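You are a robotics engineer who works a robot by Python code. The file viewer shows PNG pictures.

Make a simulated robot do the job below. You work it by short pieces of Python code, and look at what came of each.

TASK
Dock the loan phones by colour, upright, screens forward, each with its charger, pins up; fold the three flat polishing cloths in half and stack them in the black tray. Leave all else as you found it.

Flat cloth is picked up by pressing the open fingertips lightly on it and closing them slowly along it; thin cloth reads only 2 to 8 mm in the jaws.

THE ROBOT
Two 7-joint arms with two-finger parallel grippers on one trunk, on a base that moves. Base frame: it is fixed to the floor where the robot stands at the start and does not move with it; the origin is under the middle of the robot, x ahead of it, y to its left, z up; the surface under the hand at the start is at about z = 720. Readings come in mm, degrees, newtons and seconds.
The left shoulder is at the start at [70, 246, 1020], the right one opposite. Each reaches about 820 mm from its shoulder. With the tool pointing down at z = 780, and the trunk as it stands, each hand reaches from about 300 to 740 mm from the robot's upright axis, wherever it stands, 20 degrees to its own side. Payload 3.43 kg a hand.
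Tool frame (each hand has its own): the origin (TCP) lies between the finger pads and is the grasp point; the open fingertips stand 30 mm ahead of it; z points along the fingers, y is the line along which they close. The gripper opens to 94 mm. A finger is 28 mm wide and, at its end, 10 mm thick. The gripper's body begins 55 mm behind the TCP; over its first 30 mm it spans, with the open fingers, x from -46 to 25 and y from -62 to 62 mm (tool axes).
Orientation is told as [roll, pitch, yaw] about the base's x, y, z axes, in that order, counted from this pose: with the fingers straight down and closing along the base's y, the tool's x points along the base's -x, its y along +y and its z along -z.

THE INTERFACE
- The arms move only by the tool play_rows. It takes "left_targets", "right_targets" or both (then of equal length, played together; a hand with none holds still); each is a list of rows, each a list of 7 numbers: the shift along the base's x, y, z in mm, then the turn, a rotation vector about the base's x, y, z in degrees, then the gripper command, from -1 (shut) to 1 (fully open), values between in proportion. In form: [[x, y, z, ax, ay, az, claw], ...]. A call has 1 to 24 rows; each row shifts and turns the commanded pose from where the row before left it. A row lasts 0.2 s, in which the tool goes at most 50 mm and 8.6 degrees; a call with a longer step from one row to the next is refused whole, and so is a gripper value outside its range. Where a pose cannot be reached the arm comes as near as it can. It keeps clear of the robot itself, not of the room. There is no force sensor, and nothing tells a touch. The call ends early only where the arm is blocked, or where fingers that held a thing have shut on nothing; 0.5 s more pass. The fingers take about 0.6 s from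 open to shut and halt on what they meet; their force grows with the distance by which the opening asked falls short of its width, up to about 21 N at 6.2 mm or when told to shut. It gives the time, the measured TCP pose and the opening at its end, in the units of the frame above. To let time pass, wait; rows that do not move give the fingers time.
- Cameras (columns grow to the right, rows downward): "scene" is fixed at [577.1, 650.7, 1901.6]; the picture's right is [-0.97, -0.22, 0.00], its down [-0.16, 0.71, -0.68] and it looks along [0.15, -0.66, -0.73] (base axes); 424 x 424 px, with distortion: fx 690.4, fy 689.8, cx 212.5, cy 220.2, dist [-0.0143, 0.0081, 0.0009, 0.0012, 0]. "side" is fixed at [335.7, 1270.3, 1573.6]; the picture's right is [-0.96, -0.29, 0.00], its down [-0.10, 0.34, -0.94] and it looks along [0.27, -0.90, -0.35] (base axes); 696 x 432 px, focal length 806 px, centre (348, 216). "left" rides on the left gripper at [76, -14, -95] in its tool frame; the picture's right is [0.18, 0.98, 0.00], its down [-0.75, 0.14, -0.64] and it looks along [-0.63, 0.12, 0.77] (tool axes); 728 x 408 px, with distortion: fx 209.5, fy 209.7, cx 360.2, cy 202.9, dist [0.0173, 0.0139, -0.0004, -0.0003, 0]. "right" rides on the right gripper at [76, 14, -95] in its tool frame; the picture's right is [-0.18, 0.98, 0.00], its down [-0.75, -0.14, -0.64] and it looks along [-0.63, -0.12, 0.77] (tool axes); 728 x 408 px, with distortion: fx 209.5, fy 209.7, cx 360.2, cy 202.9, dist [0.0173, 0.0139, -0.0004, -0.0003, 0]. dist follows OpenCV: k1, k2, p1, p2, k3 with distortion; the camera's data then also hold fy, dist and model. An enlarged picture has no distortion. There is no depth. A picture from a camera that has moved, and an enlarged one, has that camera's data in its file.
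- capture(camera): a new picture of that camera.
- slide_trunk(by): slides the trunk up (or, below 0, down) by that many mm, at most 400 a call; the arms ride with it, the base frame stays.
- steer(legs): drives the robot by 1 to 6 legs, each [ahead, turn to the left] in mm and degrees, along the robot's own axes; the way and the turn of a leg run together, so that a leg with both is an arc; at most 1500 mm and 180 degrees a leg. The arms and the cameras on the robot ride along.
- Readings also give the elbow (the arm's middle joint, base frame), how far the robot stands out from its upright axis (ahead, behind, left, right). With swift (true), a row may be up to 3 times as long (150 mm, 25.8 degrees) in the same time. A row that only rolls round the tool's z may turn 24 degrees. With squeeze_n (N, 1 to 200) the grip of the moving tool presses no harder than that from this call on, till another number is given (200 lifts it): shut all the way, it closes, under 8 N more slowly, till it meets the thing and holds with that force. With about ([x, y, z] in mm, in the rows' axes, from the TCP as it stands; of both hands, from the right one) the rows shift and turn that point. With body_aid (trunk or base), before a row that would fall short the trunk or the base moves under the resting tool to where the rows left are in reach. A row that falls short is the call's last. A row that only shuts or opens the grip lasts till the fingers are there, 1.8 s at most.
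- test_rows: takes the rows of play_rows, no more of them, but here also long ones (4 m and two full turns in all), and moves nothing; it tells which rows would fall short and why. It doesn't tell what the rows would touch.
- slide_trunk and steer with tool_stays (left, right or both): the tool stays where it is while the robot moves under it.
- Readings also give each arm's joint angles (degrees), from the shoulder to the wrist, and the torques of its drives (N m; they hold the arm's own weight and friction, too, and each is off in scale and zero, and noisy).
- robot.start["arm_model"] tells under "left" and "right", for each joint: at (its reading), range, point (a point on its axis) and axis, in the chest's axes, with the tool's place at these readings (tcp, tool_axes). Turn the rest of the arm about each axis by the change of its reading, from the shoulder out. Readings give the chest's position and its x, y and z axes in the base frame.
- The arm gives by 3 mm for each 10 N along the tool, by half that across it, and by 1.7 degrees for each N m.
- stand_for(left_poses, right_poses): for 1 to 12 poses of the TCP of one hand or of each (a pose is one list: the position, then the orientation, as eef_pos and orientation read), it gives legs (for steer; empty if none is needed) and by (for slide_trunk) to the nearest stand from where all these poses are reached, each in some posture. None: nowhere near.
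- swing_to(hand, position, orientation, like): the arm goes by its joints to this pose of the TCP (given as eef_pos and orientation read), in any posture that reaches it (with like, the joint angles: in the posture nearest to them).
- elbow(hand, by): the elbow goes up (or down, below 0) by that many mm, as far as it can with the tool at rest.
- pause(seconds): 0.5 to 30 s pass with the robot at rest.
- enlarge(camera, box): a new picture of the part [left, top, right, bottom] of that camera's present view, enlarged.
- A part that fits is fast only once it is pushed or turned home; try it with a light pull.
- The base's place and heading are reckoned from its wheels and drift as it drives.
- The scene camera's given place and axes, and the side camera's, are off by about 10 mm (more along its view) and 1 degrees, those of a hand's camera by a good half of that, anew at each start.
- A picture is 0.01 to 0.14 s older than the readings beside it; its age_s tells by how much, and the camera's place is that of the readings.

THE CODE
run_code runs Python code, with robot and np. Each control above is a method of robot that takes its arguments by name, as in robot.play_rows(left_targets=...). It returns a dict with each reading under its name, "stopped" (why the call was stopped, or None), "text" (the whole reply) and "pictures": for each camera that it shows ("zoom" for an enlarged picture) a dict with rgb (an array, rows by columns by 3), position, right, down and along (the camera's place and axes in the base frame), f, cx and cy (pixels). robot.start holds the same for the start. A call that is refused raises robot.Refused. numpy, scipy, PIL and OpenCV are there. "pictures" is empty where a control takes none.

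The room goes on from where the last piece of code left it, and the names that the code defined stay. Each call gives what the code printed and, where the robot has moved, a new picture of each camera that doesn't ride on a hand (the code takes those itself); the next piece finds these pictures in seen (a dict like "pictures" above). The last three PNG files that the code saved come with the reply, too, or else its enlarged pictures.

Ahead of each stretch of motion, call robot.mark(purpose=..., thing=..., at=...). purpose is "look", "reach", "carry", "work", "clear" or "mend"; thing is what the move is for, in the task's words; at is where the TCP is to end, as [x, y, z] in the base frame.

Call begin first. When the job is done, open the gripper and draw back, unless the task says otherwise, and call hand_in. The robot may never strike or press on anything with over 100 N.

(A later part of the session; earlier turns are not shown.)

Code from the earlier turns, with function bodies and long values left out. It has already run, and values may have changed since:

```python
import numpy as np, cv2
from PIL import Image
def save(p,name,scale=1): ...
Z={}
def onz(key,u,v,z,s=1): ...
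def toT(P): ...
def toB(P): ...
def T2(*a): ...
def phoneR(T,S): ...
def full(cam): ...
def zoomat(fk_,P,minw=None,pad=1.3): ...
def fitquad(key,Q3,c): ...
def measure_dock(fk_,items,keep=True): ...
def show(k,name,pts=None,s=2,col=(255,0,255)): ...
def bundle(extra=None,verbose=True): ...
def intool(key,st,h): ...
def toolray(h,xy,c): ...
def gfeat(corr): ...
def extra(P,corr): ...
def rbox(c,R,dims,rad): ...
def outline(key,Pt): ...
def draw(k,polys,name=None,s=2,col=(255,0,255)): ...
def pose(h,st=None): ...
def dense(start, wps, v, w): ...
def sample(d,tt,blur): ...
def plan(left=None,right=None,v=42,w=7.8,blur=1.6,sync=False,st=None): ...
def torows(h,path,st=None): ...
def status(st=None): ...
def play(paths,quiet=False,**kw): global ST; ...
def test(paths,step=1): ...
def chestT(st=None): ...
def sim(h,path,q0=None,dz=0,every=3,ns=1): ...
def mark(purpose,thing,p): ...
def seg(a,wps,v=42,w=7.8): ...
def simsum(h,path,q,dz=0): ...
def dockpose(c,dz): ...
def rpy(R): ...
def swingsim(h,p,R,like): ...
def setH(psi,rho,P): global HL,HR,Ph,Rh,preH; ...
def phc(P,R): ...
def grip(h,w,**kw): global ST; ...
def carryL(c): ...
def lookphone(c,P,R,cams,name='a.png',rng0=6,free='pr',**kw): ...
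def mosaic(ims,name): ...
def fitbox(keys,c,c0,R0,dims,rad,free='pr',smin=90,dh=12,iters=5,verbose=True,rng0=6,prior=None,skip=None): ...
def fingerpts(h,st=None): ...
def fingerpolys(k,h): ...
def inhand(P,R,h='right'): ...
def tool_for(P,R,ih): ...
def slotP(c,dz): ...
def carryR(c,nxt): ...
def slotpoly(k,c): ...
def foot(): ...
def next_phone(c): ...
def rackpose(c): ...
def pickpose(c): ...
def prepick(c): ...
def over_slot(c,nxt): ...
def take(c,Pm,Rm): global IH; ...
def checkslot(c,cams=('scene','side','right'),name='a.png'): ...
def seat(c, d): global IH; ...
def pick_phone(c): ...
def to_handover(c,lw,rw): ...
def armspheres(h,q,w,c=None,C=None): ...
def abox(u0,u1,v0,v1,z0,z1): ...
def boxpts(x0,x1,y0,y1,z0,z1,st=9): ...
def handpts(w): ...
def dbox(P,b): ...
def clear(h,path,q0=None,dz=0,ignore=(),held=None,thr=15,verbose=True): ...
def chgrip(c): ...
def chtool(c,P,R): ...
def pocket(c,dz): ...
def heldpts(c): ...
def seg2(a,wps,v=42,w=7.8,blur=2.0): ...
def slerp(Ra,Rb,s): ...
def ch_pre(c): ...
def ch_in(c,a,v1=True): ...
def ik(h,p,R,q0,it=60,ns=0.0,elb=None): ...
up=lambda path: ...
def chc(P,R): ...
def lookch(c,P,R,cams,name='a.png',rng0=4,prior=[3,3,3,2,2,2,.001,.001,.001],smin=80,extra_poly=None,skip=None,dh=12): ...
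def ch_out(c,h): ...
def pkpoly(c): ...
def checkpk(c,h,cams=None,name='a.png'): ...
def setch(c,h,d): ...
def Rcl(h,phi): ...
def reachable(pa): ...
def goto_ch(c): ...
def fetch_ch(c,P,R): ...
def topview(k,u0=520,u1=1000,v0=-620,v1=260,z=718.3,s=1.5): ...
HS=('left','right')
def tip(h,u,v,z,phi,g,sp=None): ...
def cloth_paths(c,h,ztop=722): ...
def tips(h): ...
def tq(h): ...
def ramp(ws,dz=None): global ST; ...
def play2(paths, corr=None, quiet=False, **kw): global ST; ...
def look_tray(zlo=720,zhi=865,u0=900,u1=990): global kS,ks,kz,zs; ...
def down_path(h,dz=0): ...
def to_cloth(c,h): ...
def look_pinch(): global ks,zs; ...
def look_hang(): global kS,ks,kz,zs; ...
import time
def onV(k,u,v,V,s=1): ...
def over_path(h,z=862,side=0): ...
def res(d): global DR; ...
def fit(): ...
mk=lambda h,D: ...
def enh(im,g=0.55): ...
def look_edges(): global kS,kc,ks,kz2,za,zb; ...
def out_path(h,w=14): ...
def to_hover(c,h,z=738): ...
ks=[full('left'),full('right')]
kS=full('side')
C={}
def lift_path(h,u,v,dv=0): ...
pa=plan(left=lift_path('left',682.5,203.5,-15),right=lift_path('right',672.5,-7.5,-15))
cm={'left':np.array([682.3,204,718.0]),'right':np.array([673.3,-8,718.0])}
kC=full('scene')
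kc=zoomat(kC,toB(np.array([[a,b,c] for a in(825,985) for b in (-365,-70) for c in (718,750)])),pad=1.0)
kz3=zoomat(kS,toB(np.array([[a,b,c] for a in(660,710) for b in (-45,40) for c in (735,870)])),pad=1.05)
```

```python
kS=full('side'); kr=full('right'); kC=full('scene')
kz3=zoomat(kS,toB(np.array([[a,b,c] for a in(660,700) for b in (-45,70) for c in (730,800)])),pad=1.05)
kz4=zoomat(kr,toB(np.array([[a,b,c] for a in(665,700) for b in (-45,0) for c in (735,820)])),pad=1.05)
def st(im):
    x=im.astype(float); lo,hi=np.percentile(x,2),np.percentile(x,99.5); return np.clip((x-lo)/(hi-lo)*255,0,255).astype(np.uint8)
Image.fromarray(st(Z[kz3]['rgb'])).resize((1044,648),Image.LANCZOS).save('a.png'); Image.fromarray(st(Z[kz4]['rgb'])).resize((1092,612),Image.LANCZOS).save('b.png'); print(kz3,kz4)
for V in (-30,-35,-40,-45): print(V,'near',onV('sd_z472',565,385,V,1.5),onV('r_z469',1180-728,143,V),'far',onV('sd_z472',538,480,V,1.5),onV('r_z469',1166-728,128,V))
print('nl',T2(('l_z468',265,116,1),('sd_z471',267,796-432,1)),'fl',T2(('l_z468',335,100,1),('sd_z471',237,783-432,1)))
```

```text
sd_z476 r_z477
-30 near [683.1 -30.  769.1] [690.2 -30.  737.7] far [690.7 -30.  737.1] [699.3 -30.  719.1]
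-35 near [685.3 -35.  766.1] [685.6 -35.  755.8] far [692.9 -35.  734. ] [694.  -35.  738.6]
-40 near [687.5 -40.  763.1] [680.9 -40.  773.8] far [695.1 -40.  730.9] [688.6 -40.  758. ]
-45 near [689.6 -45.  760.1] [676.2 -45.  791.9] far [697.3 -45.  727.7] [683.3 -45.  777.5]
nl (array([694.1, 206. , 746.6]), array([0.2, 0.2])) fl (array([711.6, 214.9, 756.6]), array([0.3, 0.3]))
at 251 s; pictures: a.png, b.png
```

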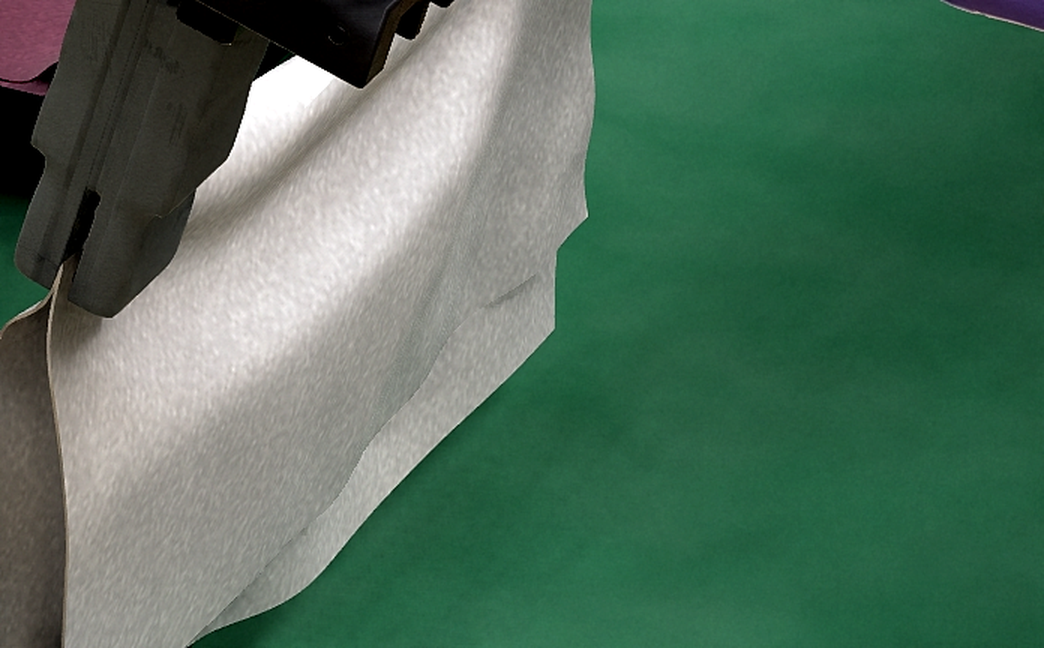

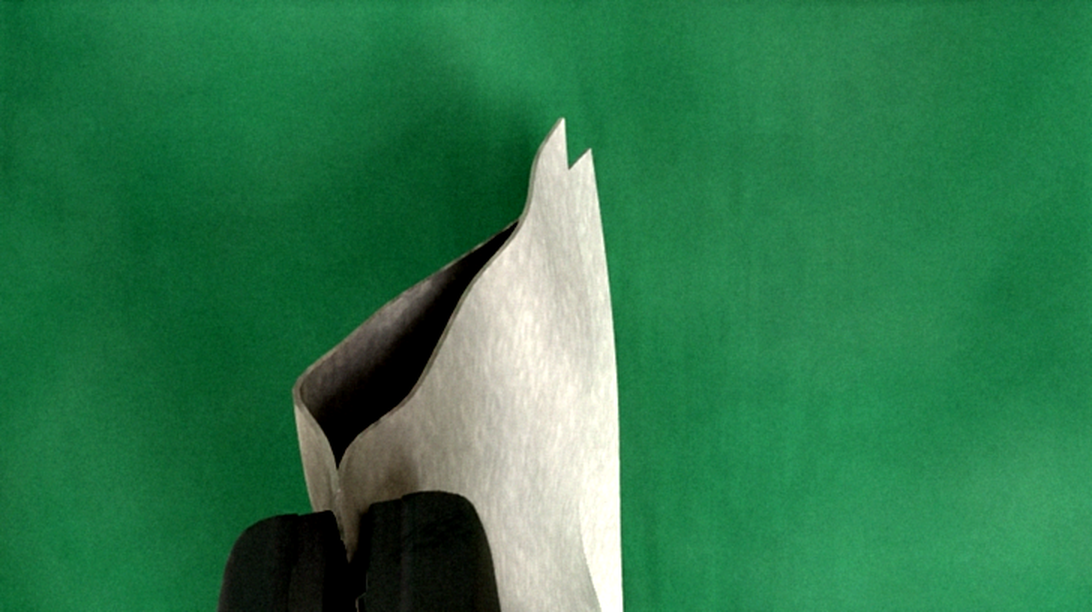

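```python
VT={'left':-222.0+105.2,'right':-222.0-105.2}
def over_path(h,z=860,side=0):
    return [tip(h,765,VT[h]+side*60,890,47,0,32),tip(h,850,VT[h],888,58,0,28),tip(h,922,VT[h],z+14,63,0,22),tip(h,955,VT[h],z,64,0,11)]
pa=plan(left=over_path('left',860,1),right=over_path('right',860,1),blur=2.2)
for h in HS: clear(h,pa[h],thr=40)
mark('carry','white polishing cloth',pa['left'][-1][0])
ok=reachable(pa) and play2(pa)
time.sleep(1.5)
look_tray(720,870)
```

```text
left 21 rows; min [ 105.   14.   41.   84. -133.  -89.  -28.] max [140.  85.  57. 131. -70. -59.  37.] dq 9.0 err 0.0
     close: [('wall', 'hand', 31, 20), ('shelf', 'wrist', 40, 20)]
  right 21 rows; min [ 65.  -7.  86.  82.  -6.  68. 143.] max [ 97.  49. 106. 124.  46. 107. 150.] dq 7.0 err 0.0
     close: [('wall', 'hand', 31, 20), ('shelf', 'wrist', 40, 20)]
left 21 rows; error [-0.8  0.2 -0.2] [0.1, 0.2, -0.16]
right 21 rows; error [ 0.5  0.3 -0.7] [0.1, -0.0, -0.16]
left [ 927.3 -116.6  873. ] z [0.897, -0.002, -0.442] y [0.441, -0.003, 0.897] w 2.1 q [104, 15, 54, 84, -134, -60, 34] elb [ 578.  121. 1114.]
right [ 928.5 -326.9  872.5] z [0.899, -0.002, -0.438] y [-0.438, 0.003, -0.899] w 2.1 q [85, 38, 79, 92, 1, 63, 161] elb [ 552. -579. 1036.]
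t 255.6 chest z 1062.0 stopped None
['l_f478', 'r_f479'] ['l_z480', 'r_z481'] sd_z483
at 257 s; pictures: scene, side, a.png, b.png
```

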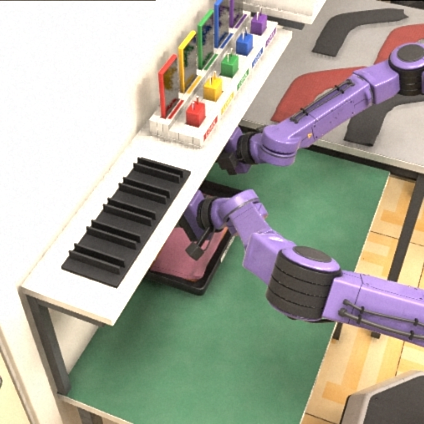

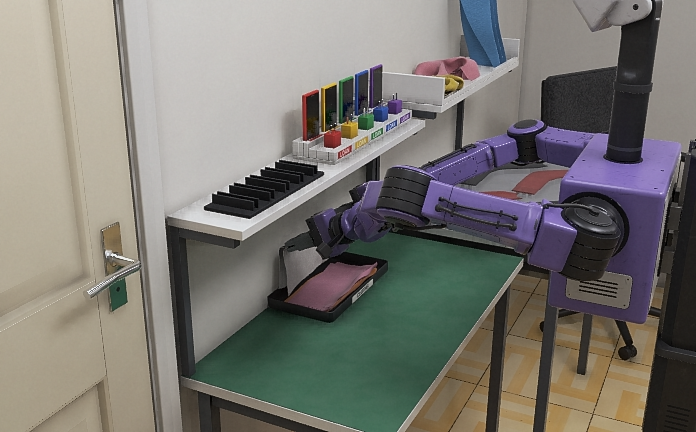

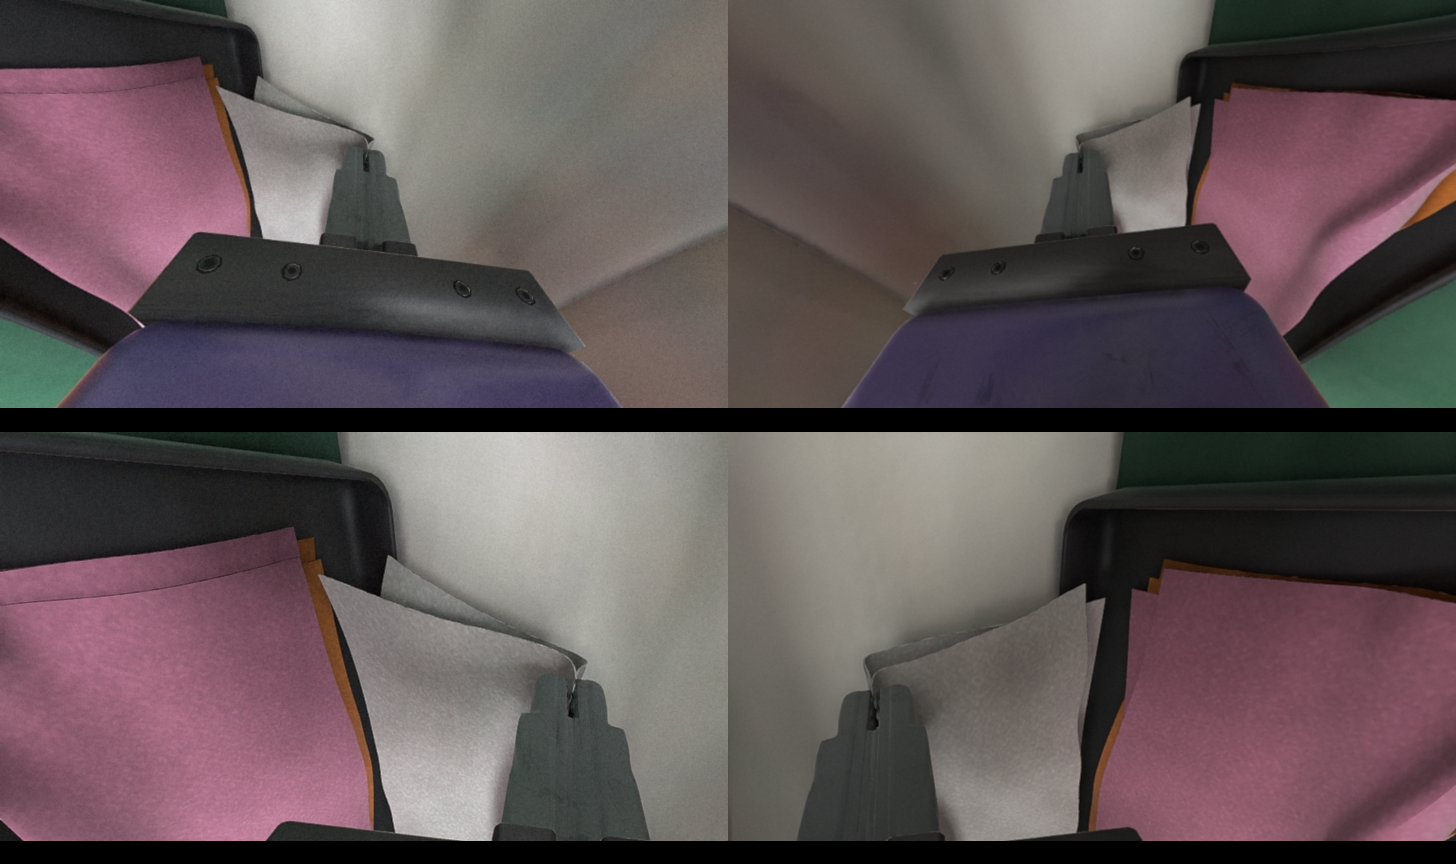

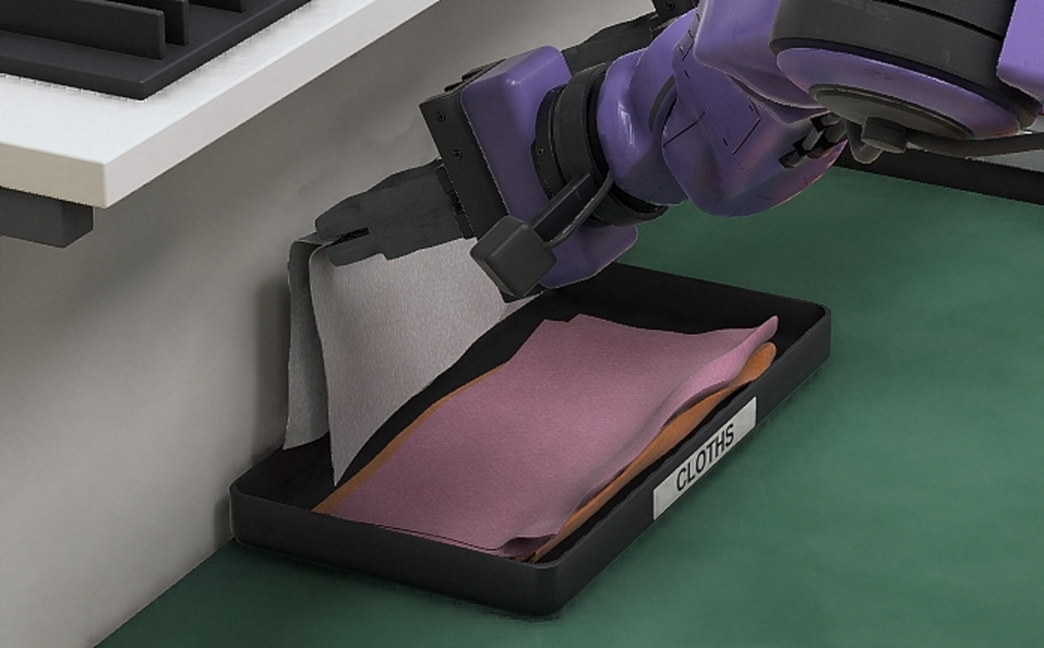

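```python
print('near-left',T2(('l_z480',318,574-432,1),('sd_z483',335,487,1.5)))
print('far-left',T2(('l_z480',388,555-432,1),('sd_z483',283,450,1.5)))
for z in (735,740,745,750,755,760): print(z,'near-right',toT(onz('r_z481',1086-728,585-432,z)),'far-right',toT(onz('r_z481',1104-728,598-432,z)))
print('side far-right?',[onV('sd_z483',543,293,V,1.5) for V in (-330,-340)])
print([tips(h) for h in HS])
```

```text
near-left (array([950.4, -99.2, 739.5]), array([0.5, 0.5]))
far-left (array([971. , -89. , 758.1]), array([0.5, 0.5]))
735 near-right [ 985.2 -335.5  735. ] far-right [ 973.9 -331.4  735. ]
740 near-right [ 980.5 -337.5  740. ] far-right [ 969.6 -333.6  740. ]
745 near-right [ 975.9 -339.5  745. ] far-right [ 965.3 -335.7  745. ]
750 near-right [ 971.2 -341.5  750. ] far-right [ 961.  -337.8  750. ]
755 near-right [ 966.6 -343.6  755. ] far-right [ 956.7 -340.   755. ]
760 near-right [ 961.9 -345.6  760. ] far-right [ 952.4 -342.1  760. ]
side far-right? [array([ 964.7, -330. ,  740.5]), array([ 970. , -340. ,  735.4])]
[array([ 954.2, -116.7,  859.8]), array([ 955.5, -327. ,  859.3])]
at 257 s; pictures: none, as the robot has not moved
```

```python
pl_=[(959,849,64,1.6),(953,842,63,0.7),(940,829,61,1.3),(909,800,53,2.8),(882,775,43,2.5),(863,762,33,2),(853,757,27,1.4)]
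pr_=[(958,848,64,1.6),(958,841,63,0.7),(946,829,61,1.3),(917,801,53,2.8),(893,778,43,2.5),(876,764,33,2),(867,759,28,1.4)]
pa=plan(left=mk('left',pl_),right=mk('right',pr_),blur=1.0)
for h in HS: clear(h,pa[h],thr=30)
print(np.round([p+30*R[:,2] for p,R,g in pa['right']])[:,[0,2]].tolist())
mark('carry','white polishing cloth',pa['left'][-1][0])
ok=reachable(pa) and play2(pa)
look_edges()
```

```text
left 14 rows; min [ 103.   13.   49.   82. -134.  -60.    3.] max [106.  15.  54.  89. -86. -54.  36.] dq 8.0 err 0.0
     close: [('trayF', 'hand', 18, 13), ('wall', 'hand', 28, 1)]
  right 14 rows; min [ 67.  38.  79.  91.  -2.  63. 124.] max [ 85.  40.  99.  95.  26.  84. 161.] dq 5.0 err 0.0
     close: [('trayR', 'hand', 28, 13), ('wall', 'hand', 28, 1)]
[[956.0, 856.0], [958.0, 849.0], [956.0, 841.0], [949.0, 832.0], [939.0, 822.0], [929.0, 813.0], [920.0, 804.0], [910.0, 794.0], [901.0, 786.0], [892.0, 777.0], [884.0, 771.0], [876.0, 764.0], [870.0, 761.0], [867.0, 759.0]]
left 14 rows; error [-0.3 -0.5 -0.1] [-0.1, -0.2, -0.16]
right 14 rows; error [-0.3 -0.2  0.2] [-0.0, -0.0, -0.06]
left [ 839.1 -117.3  783.6] z [0.457, -0.003, -0.889] y [0.889, -0.002, 0.457] w 2.1 q [103, 16, 55, 85, -88, -59, 3] elb [ 578.  125. 1108.]
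right [ 852.6 -327.4  785.7] z [0.469, -0.0, -0.883] y [-0.883, 0.001, -0.469] w 2.1 q [85, 37, 79, 91, 40, 73, 134] elb [ 554. -577. 1035.]
t 260.3 chest z 1061.9 stopped None
l_z489 r_z488 sd_z490 sc_z491
at 260 s; pictures: scene, side, a.png
```

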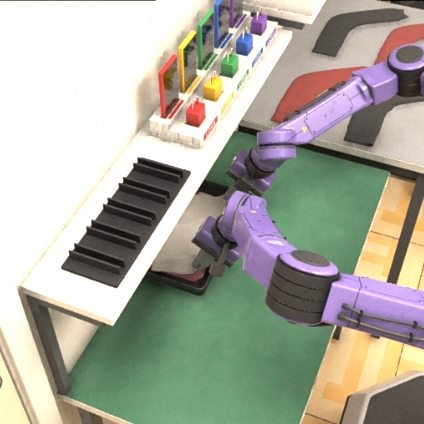

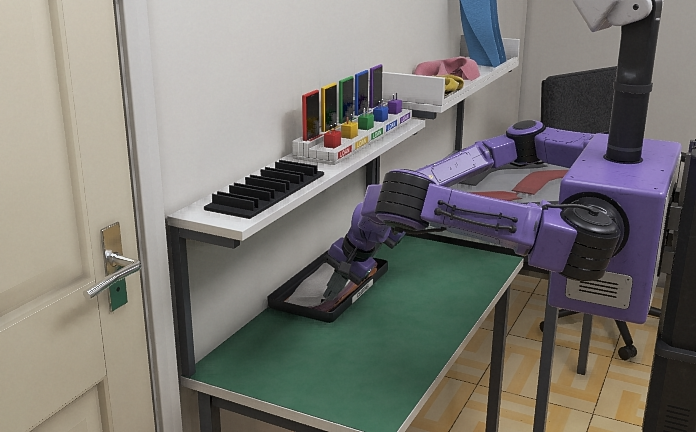

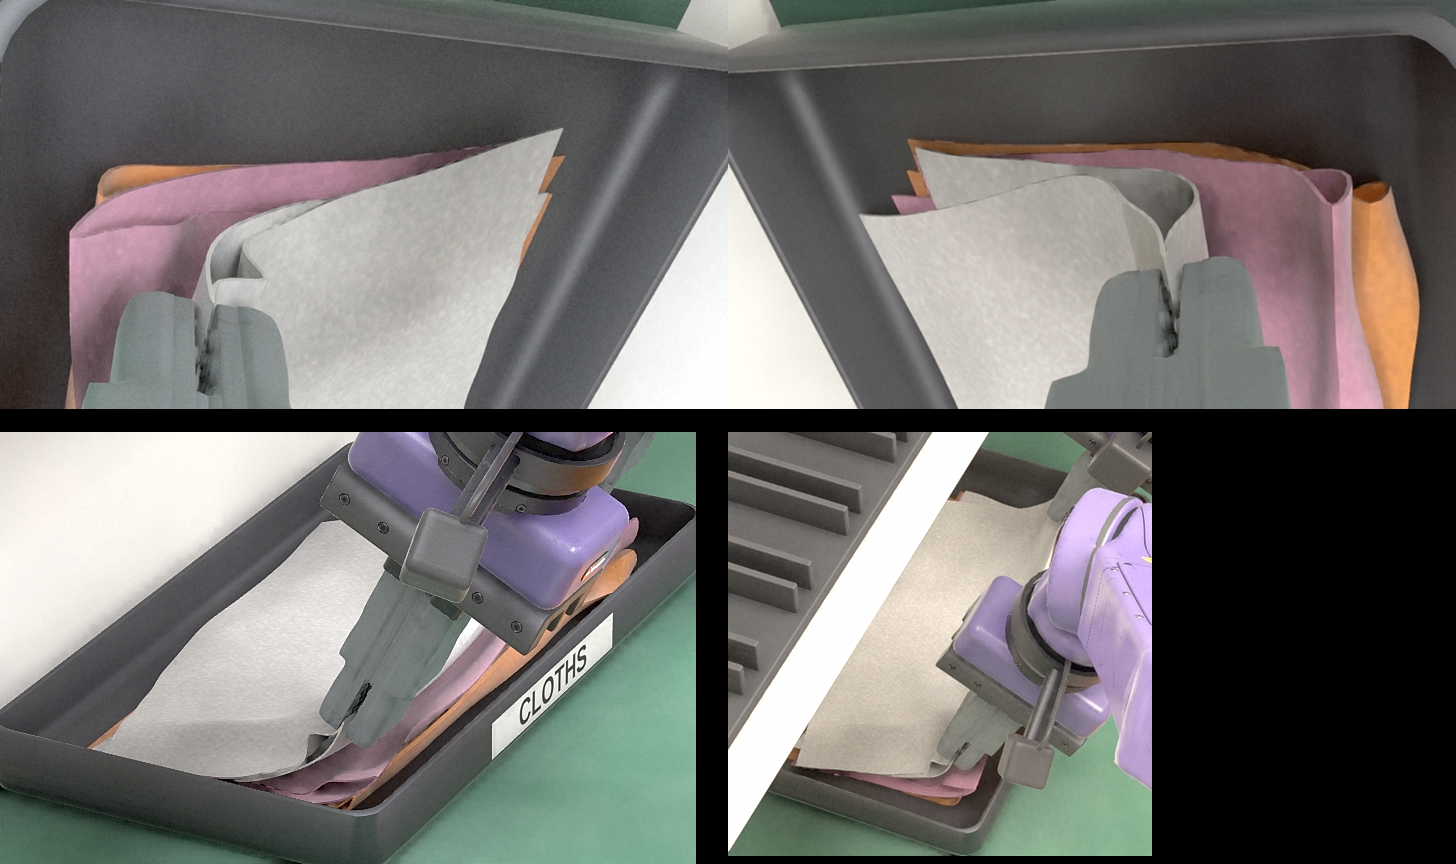

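```python
for n,k,u,v in [('L up','l_z489',563,128),('L low?','l_z489',545,195),('R low','r_z488',917-728,148),('R up','r_z488',859-728,213)]: print(n,[toT(onz(k,u,v,z)) for z in (724,728,732)])
print(T2(('r_z488',859-728,213,1),('sd_z490',322,522-432,1)))
print(T2(('r_z488',917-728,148,1),('sc_z491',965-728,491-432,1)))
Image.fromarray(enh(Z['r_z488']['rgb'],.8)).resize((1456,816),Image.LANCZOS).save('a.png')
```

```text
L up [array([957.7, -83.9, 724. ]), array([952.5, -82.8, 728. ]), array([947.3, -81.6, 732. ])]
L low? [array([961.9, -98.8, 724. ]), array([956.6, -97.2, 728. ]), array([951.3, -95.6, 732. ])]
R low [array([ 951.7, -345.3,  724. ]), array([ 947.2, -347. ,  728. ]), array([ 942.6, -348.6,  732. ])]
R up [array([ 980.9, -328.7,  724. ]), array([ 975.4, -330.8,  728. ]), array([ 970. , -332.9,  732. ])]
(array([ 982.6, -328. ,  722.8]), array([0.1, 0.1]))
(array([ 950.4, -346.1,  725.8]), array([0.5, 0.5]))
at 260 s; pictures: a.png
```

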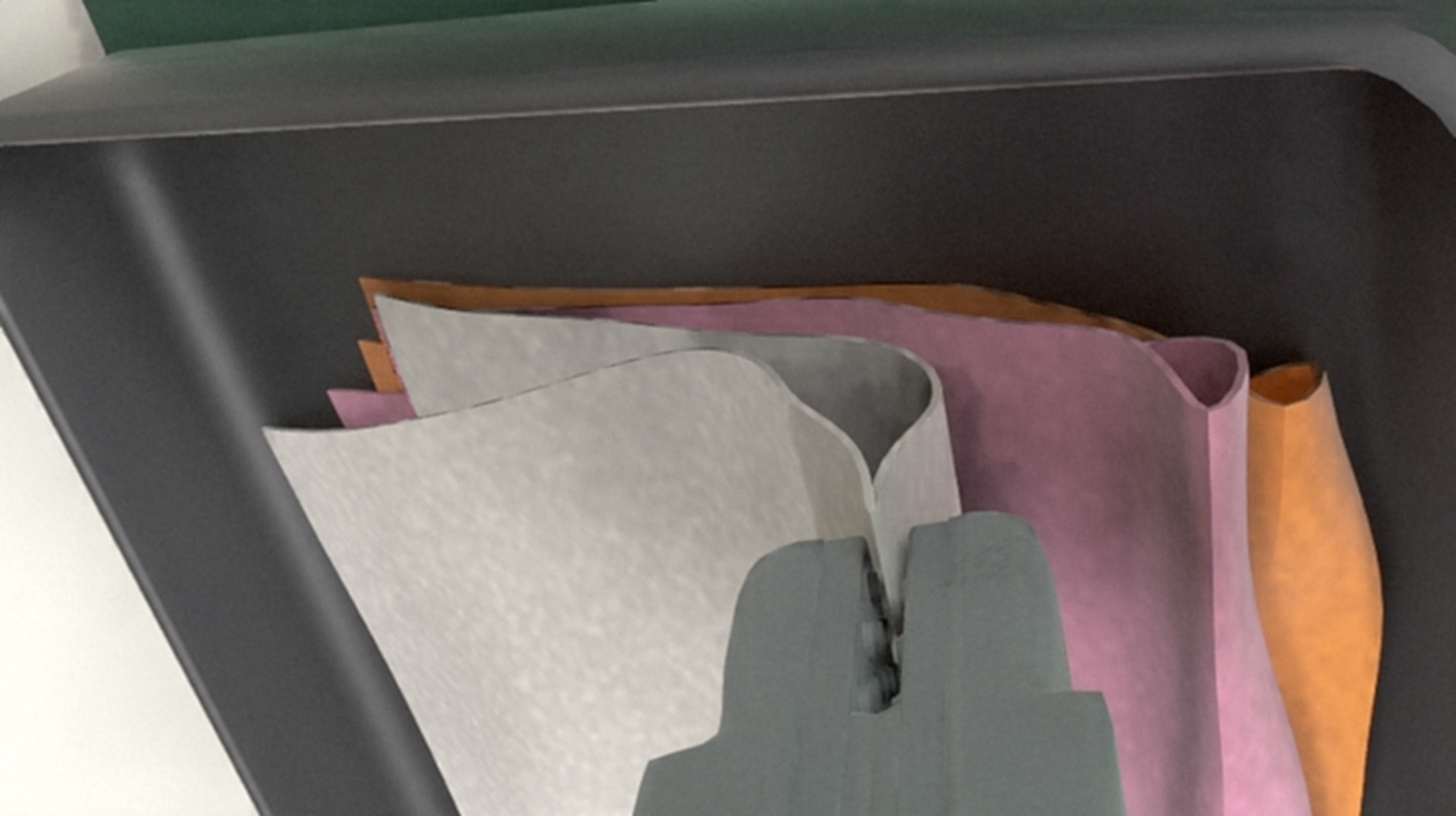

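```python
pa=plan(left=[tip('left',851,VT['left'],756,27,0,-3)],right=[tip('right',851,VT['right'],756,28,0,-3)],blur=1.0)
for h in HS: clear(h,pa[h],thr=30)
mark('carry','white polishing cloth',pa['right'][-1][0])
ok=reachable(pa) and play2(pa)
look_edges()
```

```text
left 4 rows; min [103.  16.  55.  85. -88. -59.   3.] max [103.  16.  55.  85. -88. -59.   3.] dq 0.0 err 0.0
     close: [('trayF', 'hand', 16, 3)]
  right 4 rows; min [ 83.  37.  79.  91.  36.  73. 134.] max [ 85.  40.  81.  95.  40.  75. 135.] dq 1.0 err 0.0
     close: [('trayF', 'hand', 16, 3), ('trayR', 'hand', 27, 3)]
left 4 rows; error [ 0.7  0.1 -0.2] [-0.1, -0.2, -0.16]
right 4 rows; error [0.6 0.2 0.4] [-0.0, -0.1, -0.16]
left [ 838.1 -116.7  782.5] z [0.457, -0.003, -0.889] y [0.889, -0.002, 0.457] w 2.1 q [103, 16, 55, 85, -88, -59, 3] elb [ 578.  125. 1109.]
right [ 837.5 -327.   782.9] z [0.471, -0.001, -0.882] y [-0.882, 0.002, -0.471] w 2.1 q [85, 39, 79, 95, 38, 74, 137] elb [ 549. -584. 1035.]
t 261.6 chest z 1061.9 stopped None
l_z497 r_z496 sd_z498 sc_z499
at 262 s; pictures: scene, side, a.png
```

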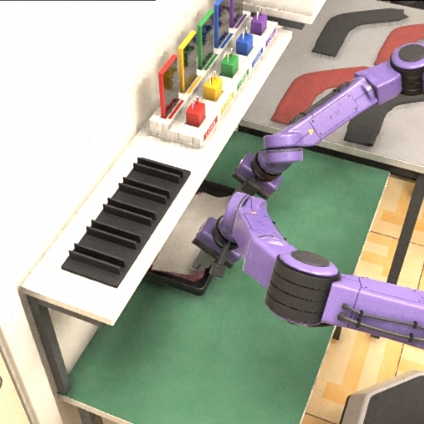

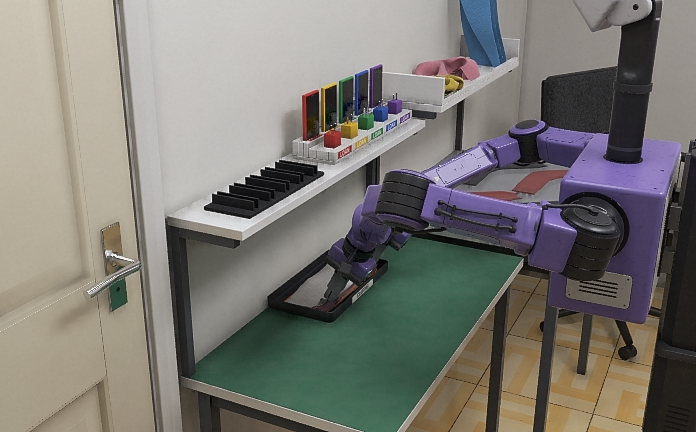

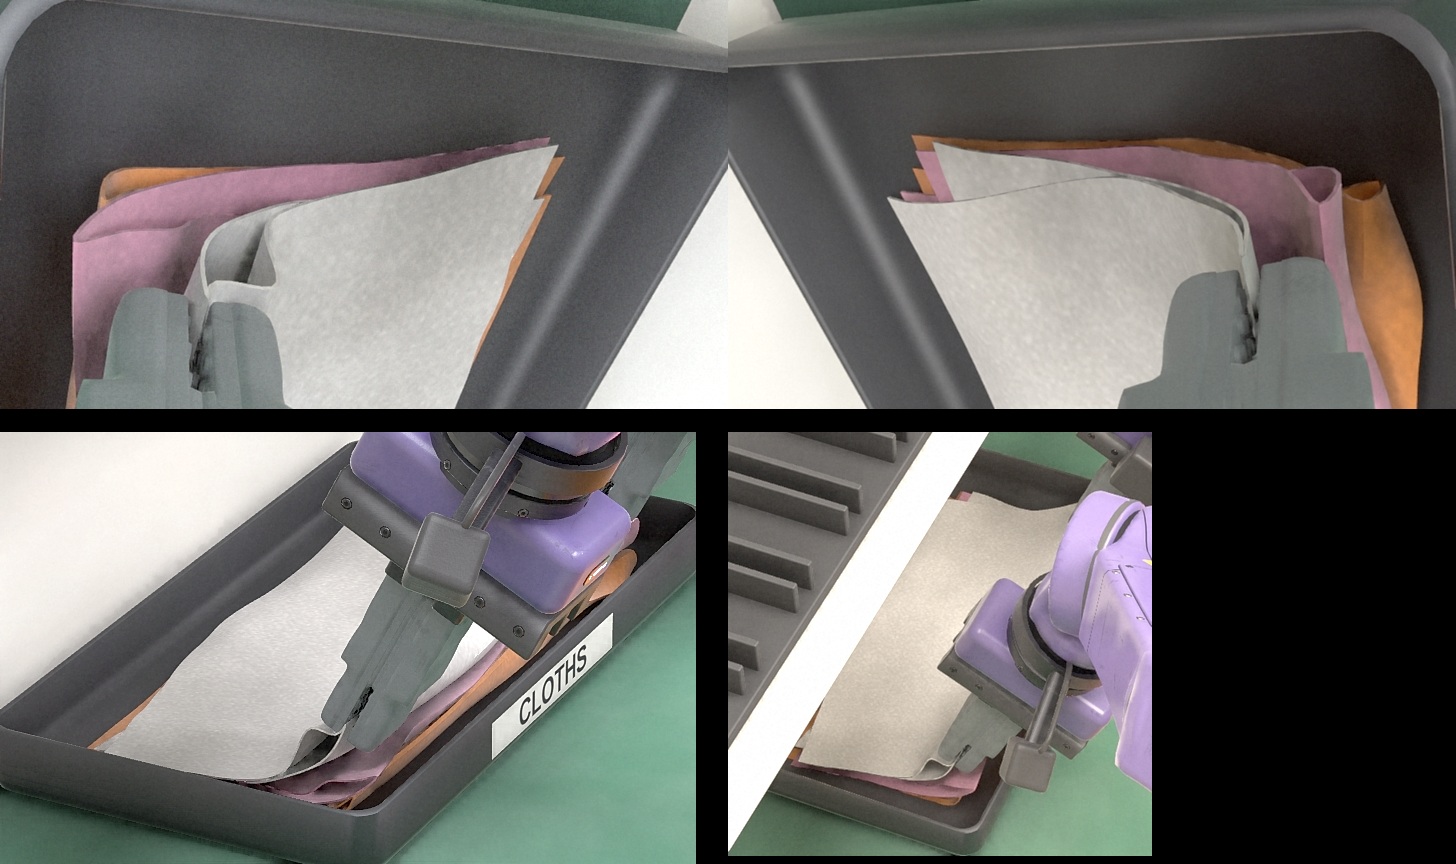

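```python
for n,k,u,v in [('L up','l_z497',558,145),('L low','l_z497',541,198),('R low','r_z496',934-728,143),('R up','r_z496',888-728,197)]: print(n,[toT(onz(k,u,v,z)) for z in (724,727)])
def out_path(h,w=14):
    p,R=pose(h); return [(p-R[:,2]*1+[0,0,1],R,w,-1),(p-R[:,2]*16+[0,0,4],R,w,12),(p-R[:,2]*30+[0,0,4],R,w,16)]
pa=plan(left=out_path('left'),right=out_path('right'),blur=1.0)
for h in HS: clear(h,pa[h],thr=30)
mark('clear','white polishing cloth',pa['left'][-1][0])
ok=reachable(pa) and play2(pa)
time.sleep(1.0)
look_edges()
```

```text
L up [array([958.5, -87.4, 724. ]), array([954.5, -86.4, 727. ])]
L low [array([961. , -99.4, 724. ]), array([957. , -98.1, 727. ])]
R low [array([ 947.5, -345.7,  724. ]), array([ 943.8, -346.9,  727. ])]
R up [array([ 970.8, -332.8,  724. ]), array([ 966.6, -334.3,  727. ])]
  left 5 rows; min [103.  16.  55.  85. -88. -62.   3.] max [107.  18.  56.  90. -85. -59.   5.] dq 2.0 err 0.0
     close: [('trayF', 'hand', 10, 1), ('tray0', 'hand', 30, 0)]
  right 5 rows; min [ 84.  39.  79.  95.  36.  74. 134.] max [ 86.  42.  83. 100.  38.  80. 137.] dq 2.0 err 0.0
     close: [('trayF', 'hand', 10, 1), ('trayR', 'hand', 27, 0)]
left 5 rows; error [-0.1  0.1  0.3] [0.0, 0.0, 0.2]
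right 5 rows; error [-0.2 -0.5 -0.8] [0.0, 0.1, 0.2]
left [ 824.2 -116.6  813.5] z [0.457, -0.001, -0.889] y [0.889, 0.001, 0.457] w 14.3 q [107, 18, 56, 90, -86, -62, 5] elb [ 571.  137. 1129.]
right [ 823.2 -327.4  812.6] z [0.469, 0.0, -0.883] y [-0.883, -0.001, -0.469] w 14.0 q [88, 42, 79, 100, 38, 78, 136] elb [ 543. -595. 1050.]
t 263.3 chest z 1062.6 stopped None
l_z505 r_z504 sd_z506 sc_z507
at 263 s; pictures: scene, side, a.png
```

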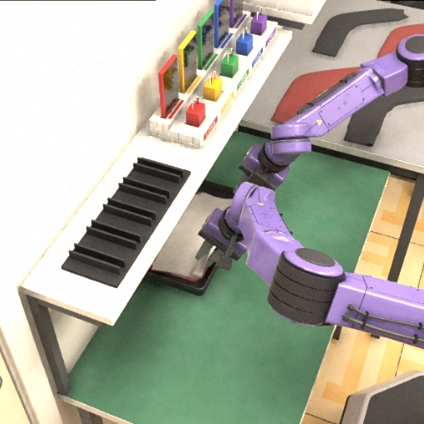

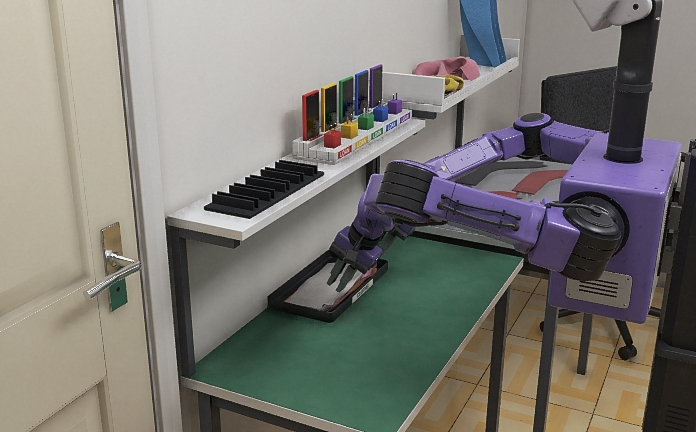

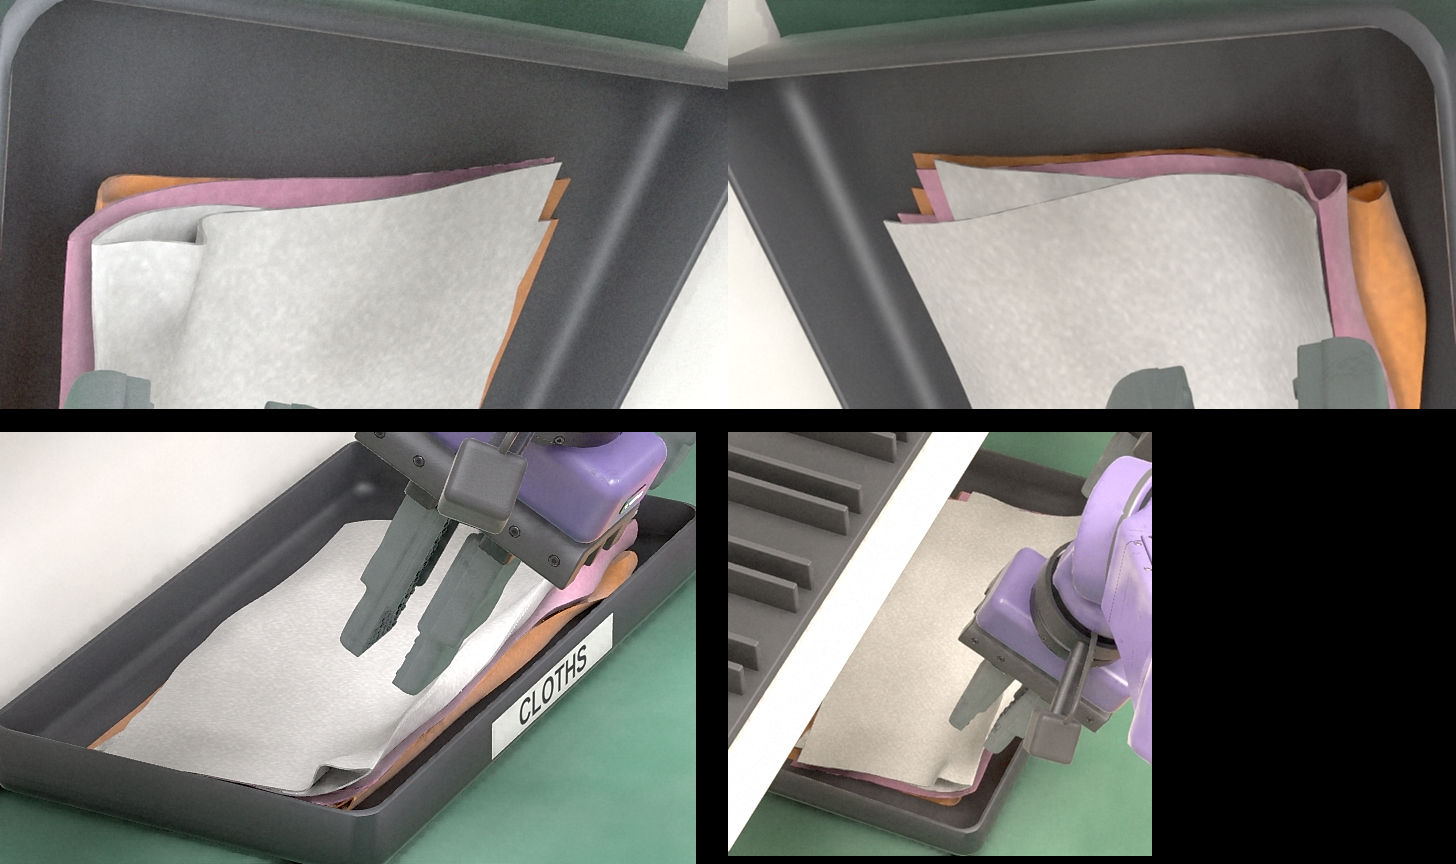

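```python
print('R up',T2(('r_z504',884-728,221,1),('sd_z506',345,522-432,1)))
print('R low',T2(('r_z504',935-728,161,1),('sc_z507',971-728,492-432,1)))
print('L up',T2(('l_z505',562,162,1),('sc_z507',803-728,763-432,1)),'L low',toT(onz('l_z505',544,221,727)))
print('L fold',T2(('l_z505',93,244,1),('sd_z506',372,768-432,1),('sc_z507',974-728,784-432,1)))
zf=zoomat(ks[1],toB(np.array([[a,b,c] for a in(835,885) for b in (-325,-352) for c in (728,760)])),pad=1.05)
kC=full('scene'); zc=zoomat(kC,toB(np.array([[a,b,c] for a in(830,900) for b in (-355,-300) for c in (725,760)])),pad=1.05)
zs_=zoomat(kS,toB(np.array([[a,b,c] for a in(830,880) for b in (-355,-200) for c in (725,760)])),pad=1.05)
mosaic([enh(Z[k]['rgb'],.9) for k in [zf,zc,zs_,ks[0]]],'a.png'); print(zf,zc,zs_,[tips(h) for h in HS])
```

```text
R up (array([ 973.4, -331.9,  722.9]), array([0.3, 0.3]))
R low (array([ 946.1, -346.5,  726.2]), array([0.5, 0.5]))
L up (array([945.1, -83.3, 734.1]), array([1.1, 1.1])) L low [956.4 -98.4 727. ]
L fold (array([837.5, -98.4, 745.8]), array([0.5, 0.7, 1.1]))
r_z508 sc_z510 sd_z511 [array([ 838. , -116.6,  786.8]), array([ 837.3, -327.4,  786.1])]
at 263 s; pictures: a.png
```

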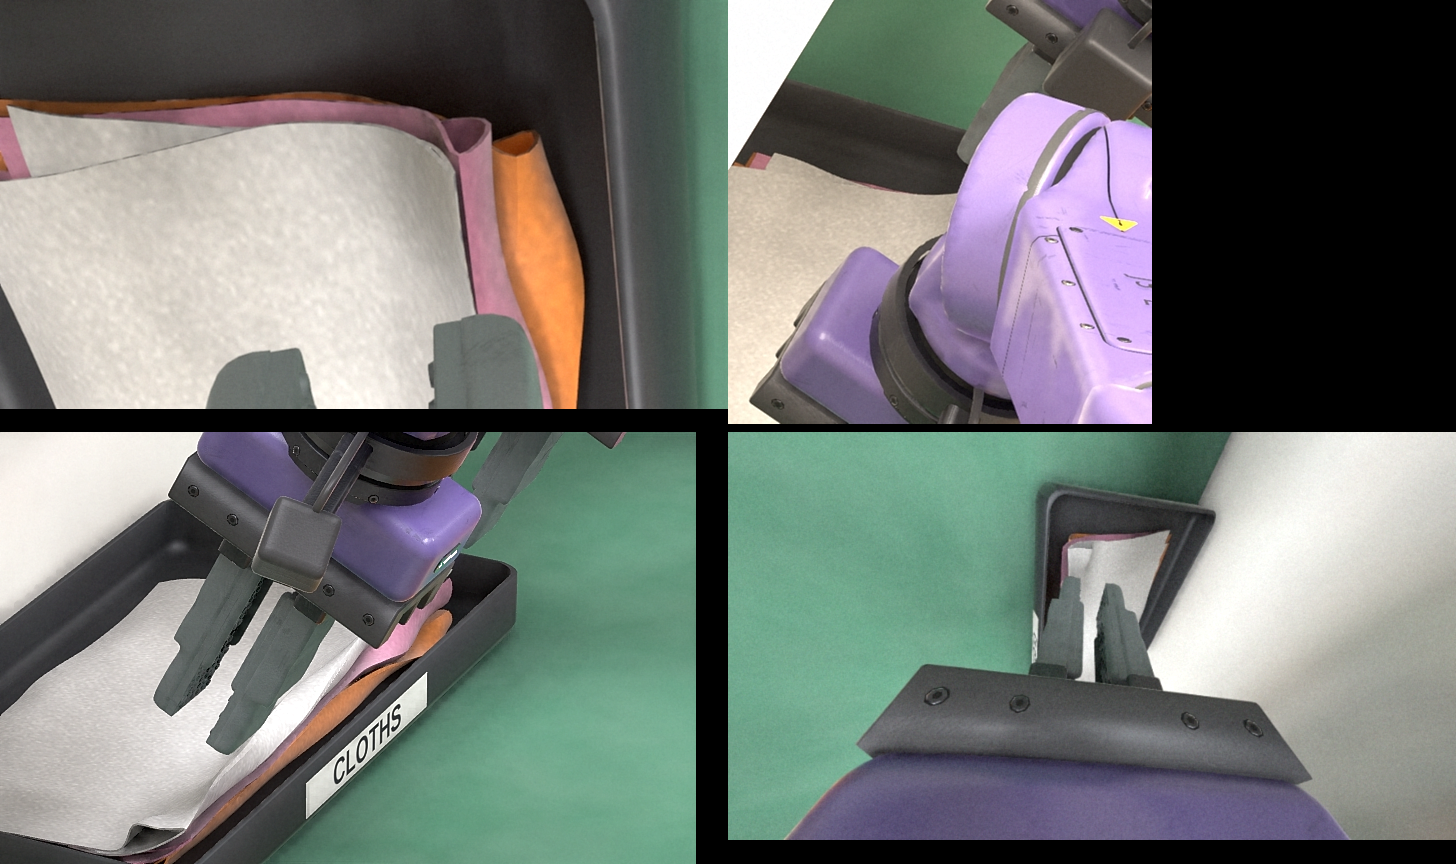

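```python
wp=[tip('left',790,-105,830,18,50,30),tip('left',680,-50,862,5,94,40),tip('left',570,10,865,0,94,36)]
pa=plan(left=wp,blur=2.0)
clear('left',pa['left'],thr=40)
mark('clear','white polishing cloth',pa['left'][-1][0])
ok=reachable(pa) and play2(pa)
kS=full('side'); kC=full('scene'); kr=full('right'); kl=full('left')
zs_=zoomat(kS,toB(np.array([[a,b,c] for a in(825,985) for b in (-360,-75) for c in (720,760)])),pad=1.0)
zc=zoomat(kC,toB(np.array([[a,b,c] for a in(825,985) for b in (-365,-70) for c in (718,755)])),pad=1.0)
save(Z[zs_],'a.png',2); save(Z[zc],'b.png',2); print(zs_,zc)
```

```text
left 11 rows; min [107.  18.  53.  90. -86. -90.   1.] max [132.  60.  59. 139. -50. -62.   6.] dq 7.0 err 0.0
     close: [('shelf', 'wrist', 36, 1), ('trayF', 'hand', 38, 0)]
left 11 rows; error [-0.9 -0.   0. ] [-0.1, -0.1, -0.16]
left [569.1  10.  895. ] z [0.002, -0.002, -1.0] y [1.0, -0.003, 0.002] w 93.8 q [135, 59, 50, 139, -49, -88, 5] elb [ 426.  303. 1168.]
right [ 823.1 -327.5  812.7] z [0.469, -0.0, -0.883] y [-0.883, 0.001, -0.469] w 14.0 q [88, 42, 79, 100, 38, 78, 136] elb [ 543. -595. 1049.]
t 266.0 chest z 1061.1 stopped None
sd_z516 sc_z517
at 266 s; pictures: scene, side, a.png, b.png
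```

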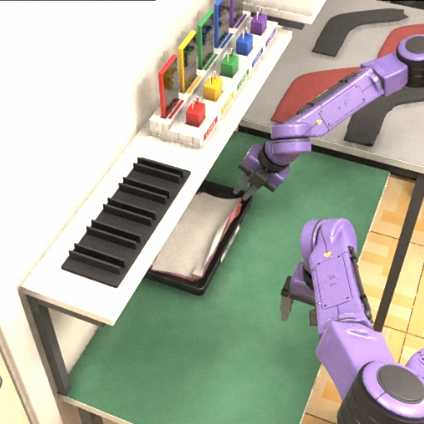

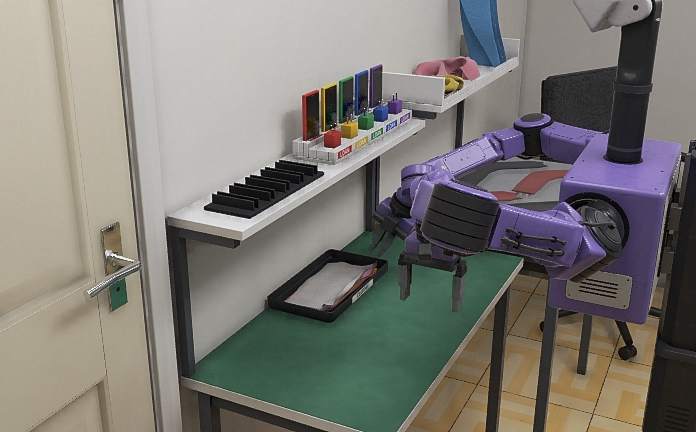

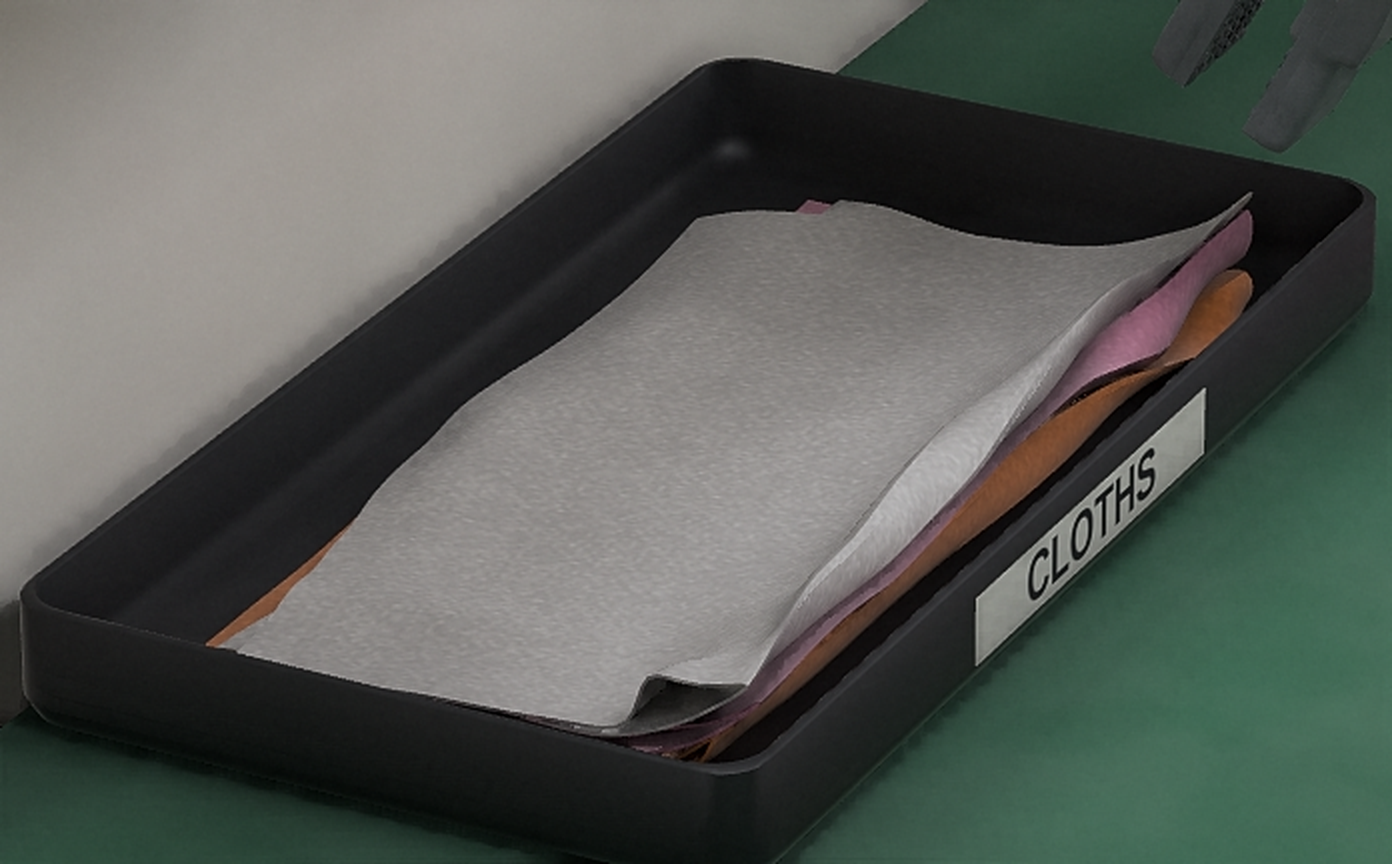

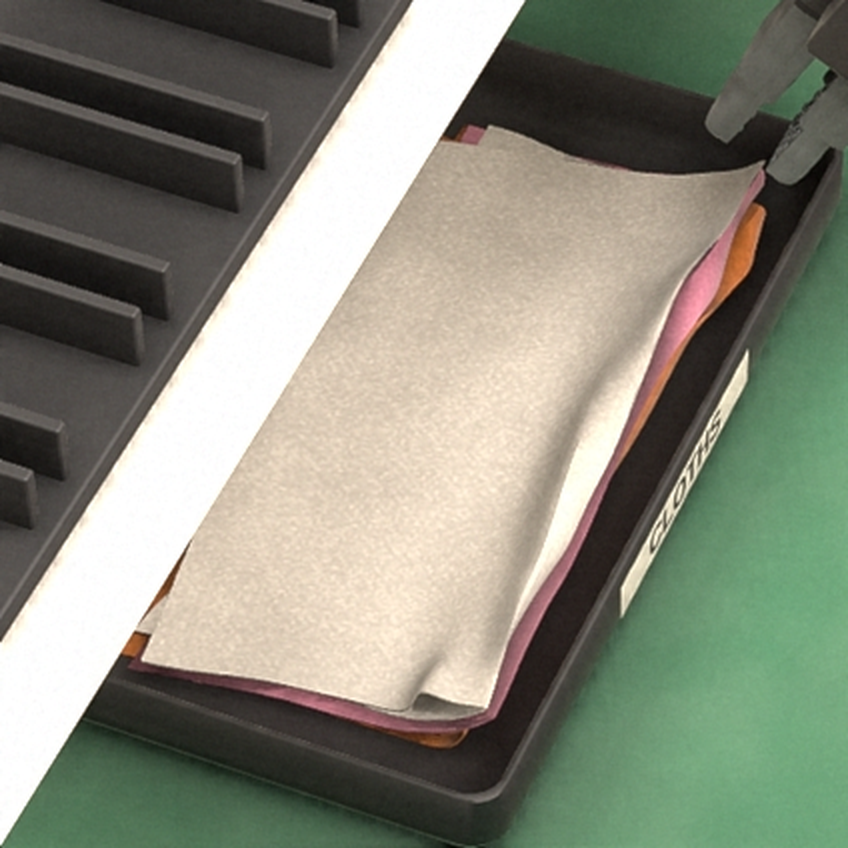

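```python
P_=toB(np.array([[a,b,c] for a in(830,885) for b in (-355,-200) for c in (728,762)]))
z1=zoomat(kS,P_,pad=1.0); z2=zoomat(kC,P_,pad=1.0); z3=zoomat(kr,toB(np.array([[a,b,c] for a in(835,885) for b in (-352,-220) for c in (735,762)])),pad=1.0)
Image.fromarray(st(Z[z1]['rgb'])).resize((1392,864),Image.LANCZOS).save('a.png'); save(Z[z2],'b.png',2); Image.fromarray(st(Z[z3]['rgb'])).resize((1092,612),Image.LANCZOS).save('c.png'); print(z1,z2,z3)
```

```text
sd_z518 sc_z519 r_z520
at 266 s; pictures: a.png, b.png, c.png
```

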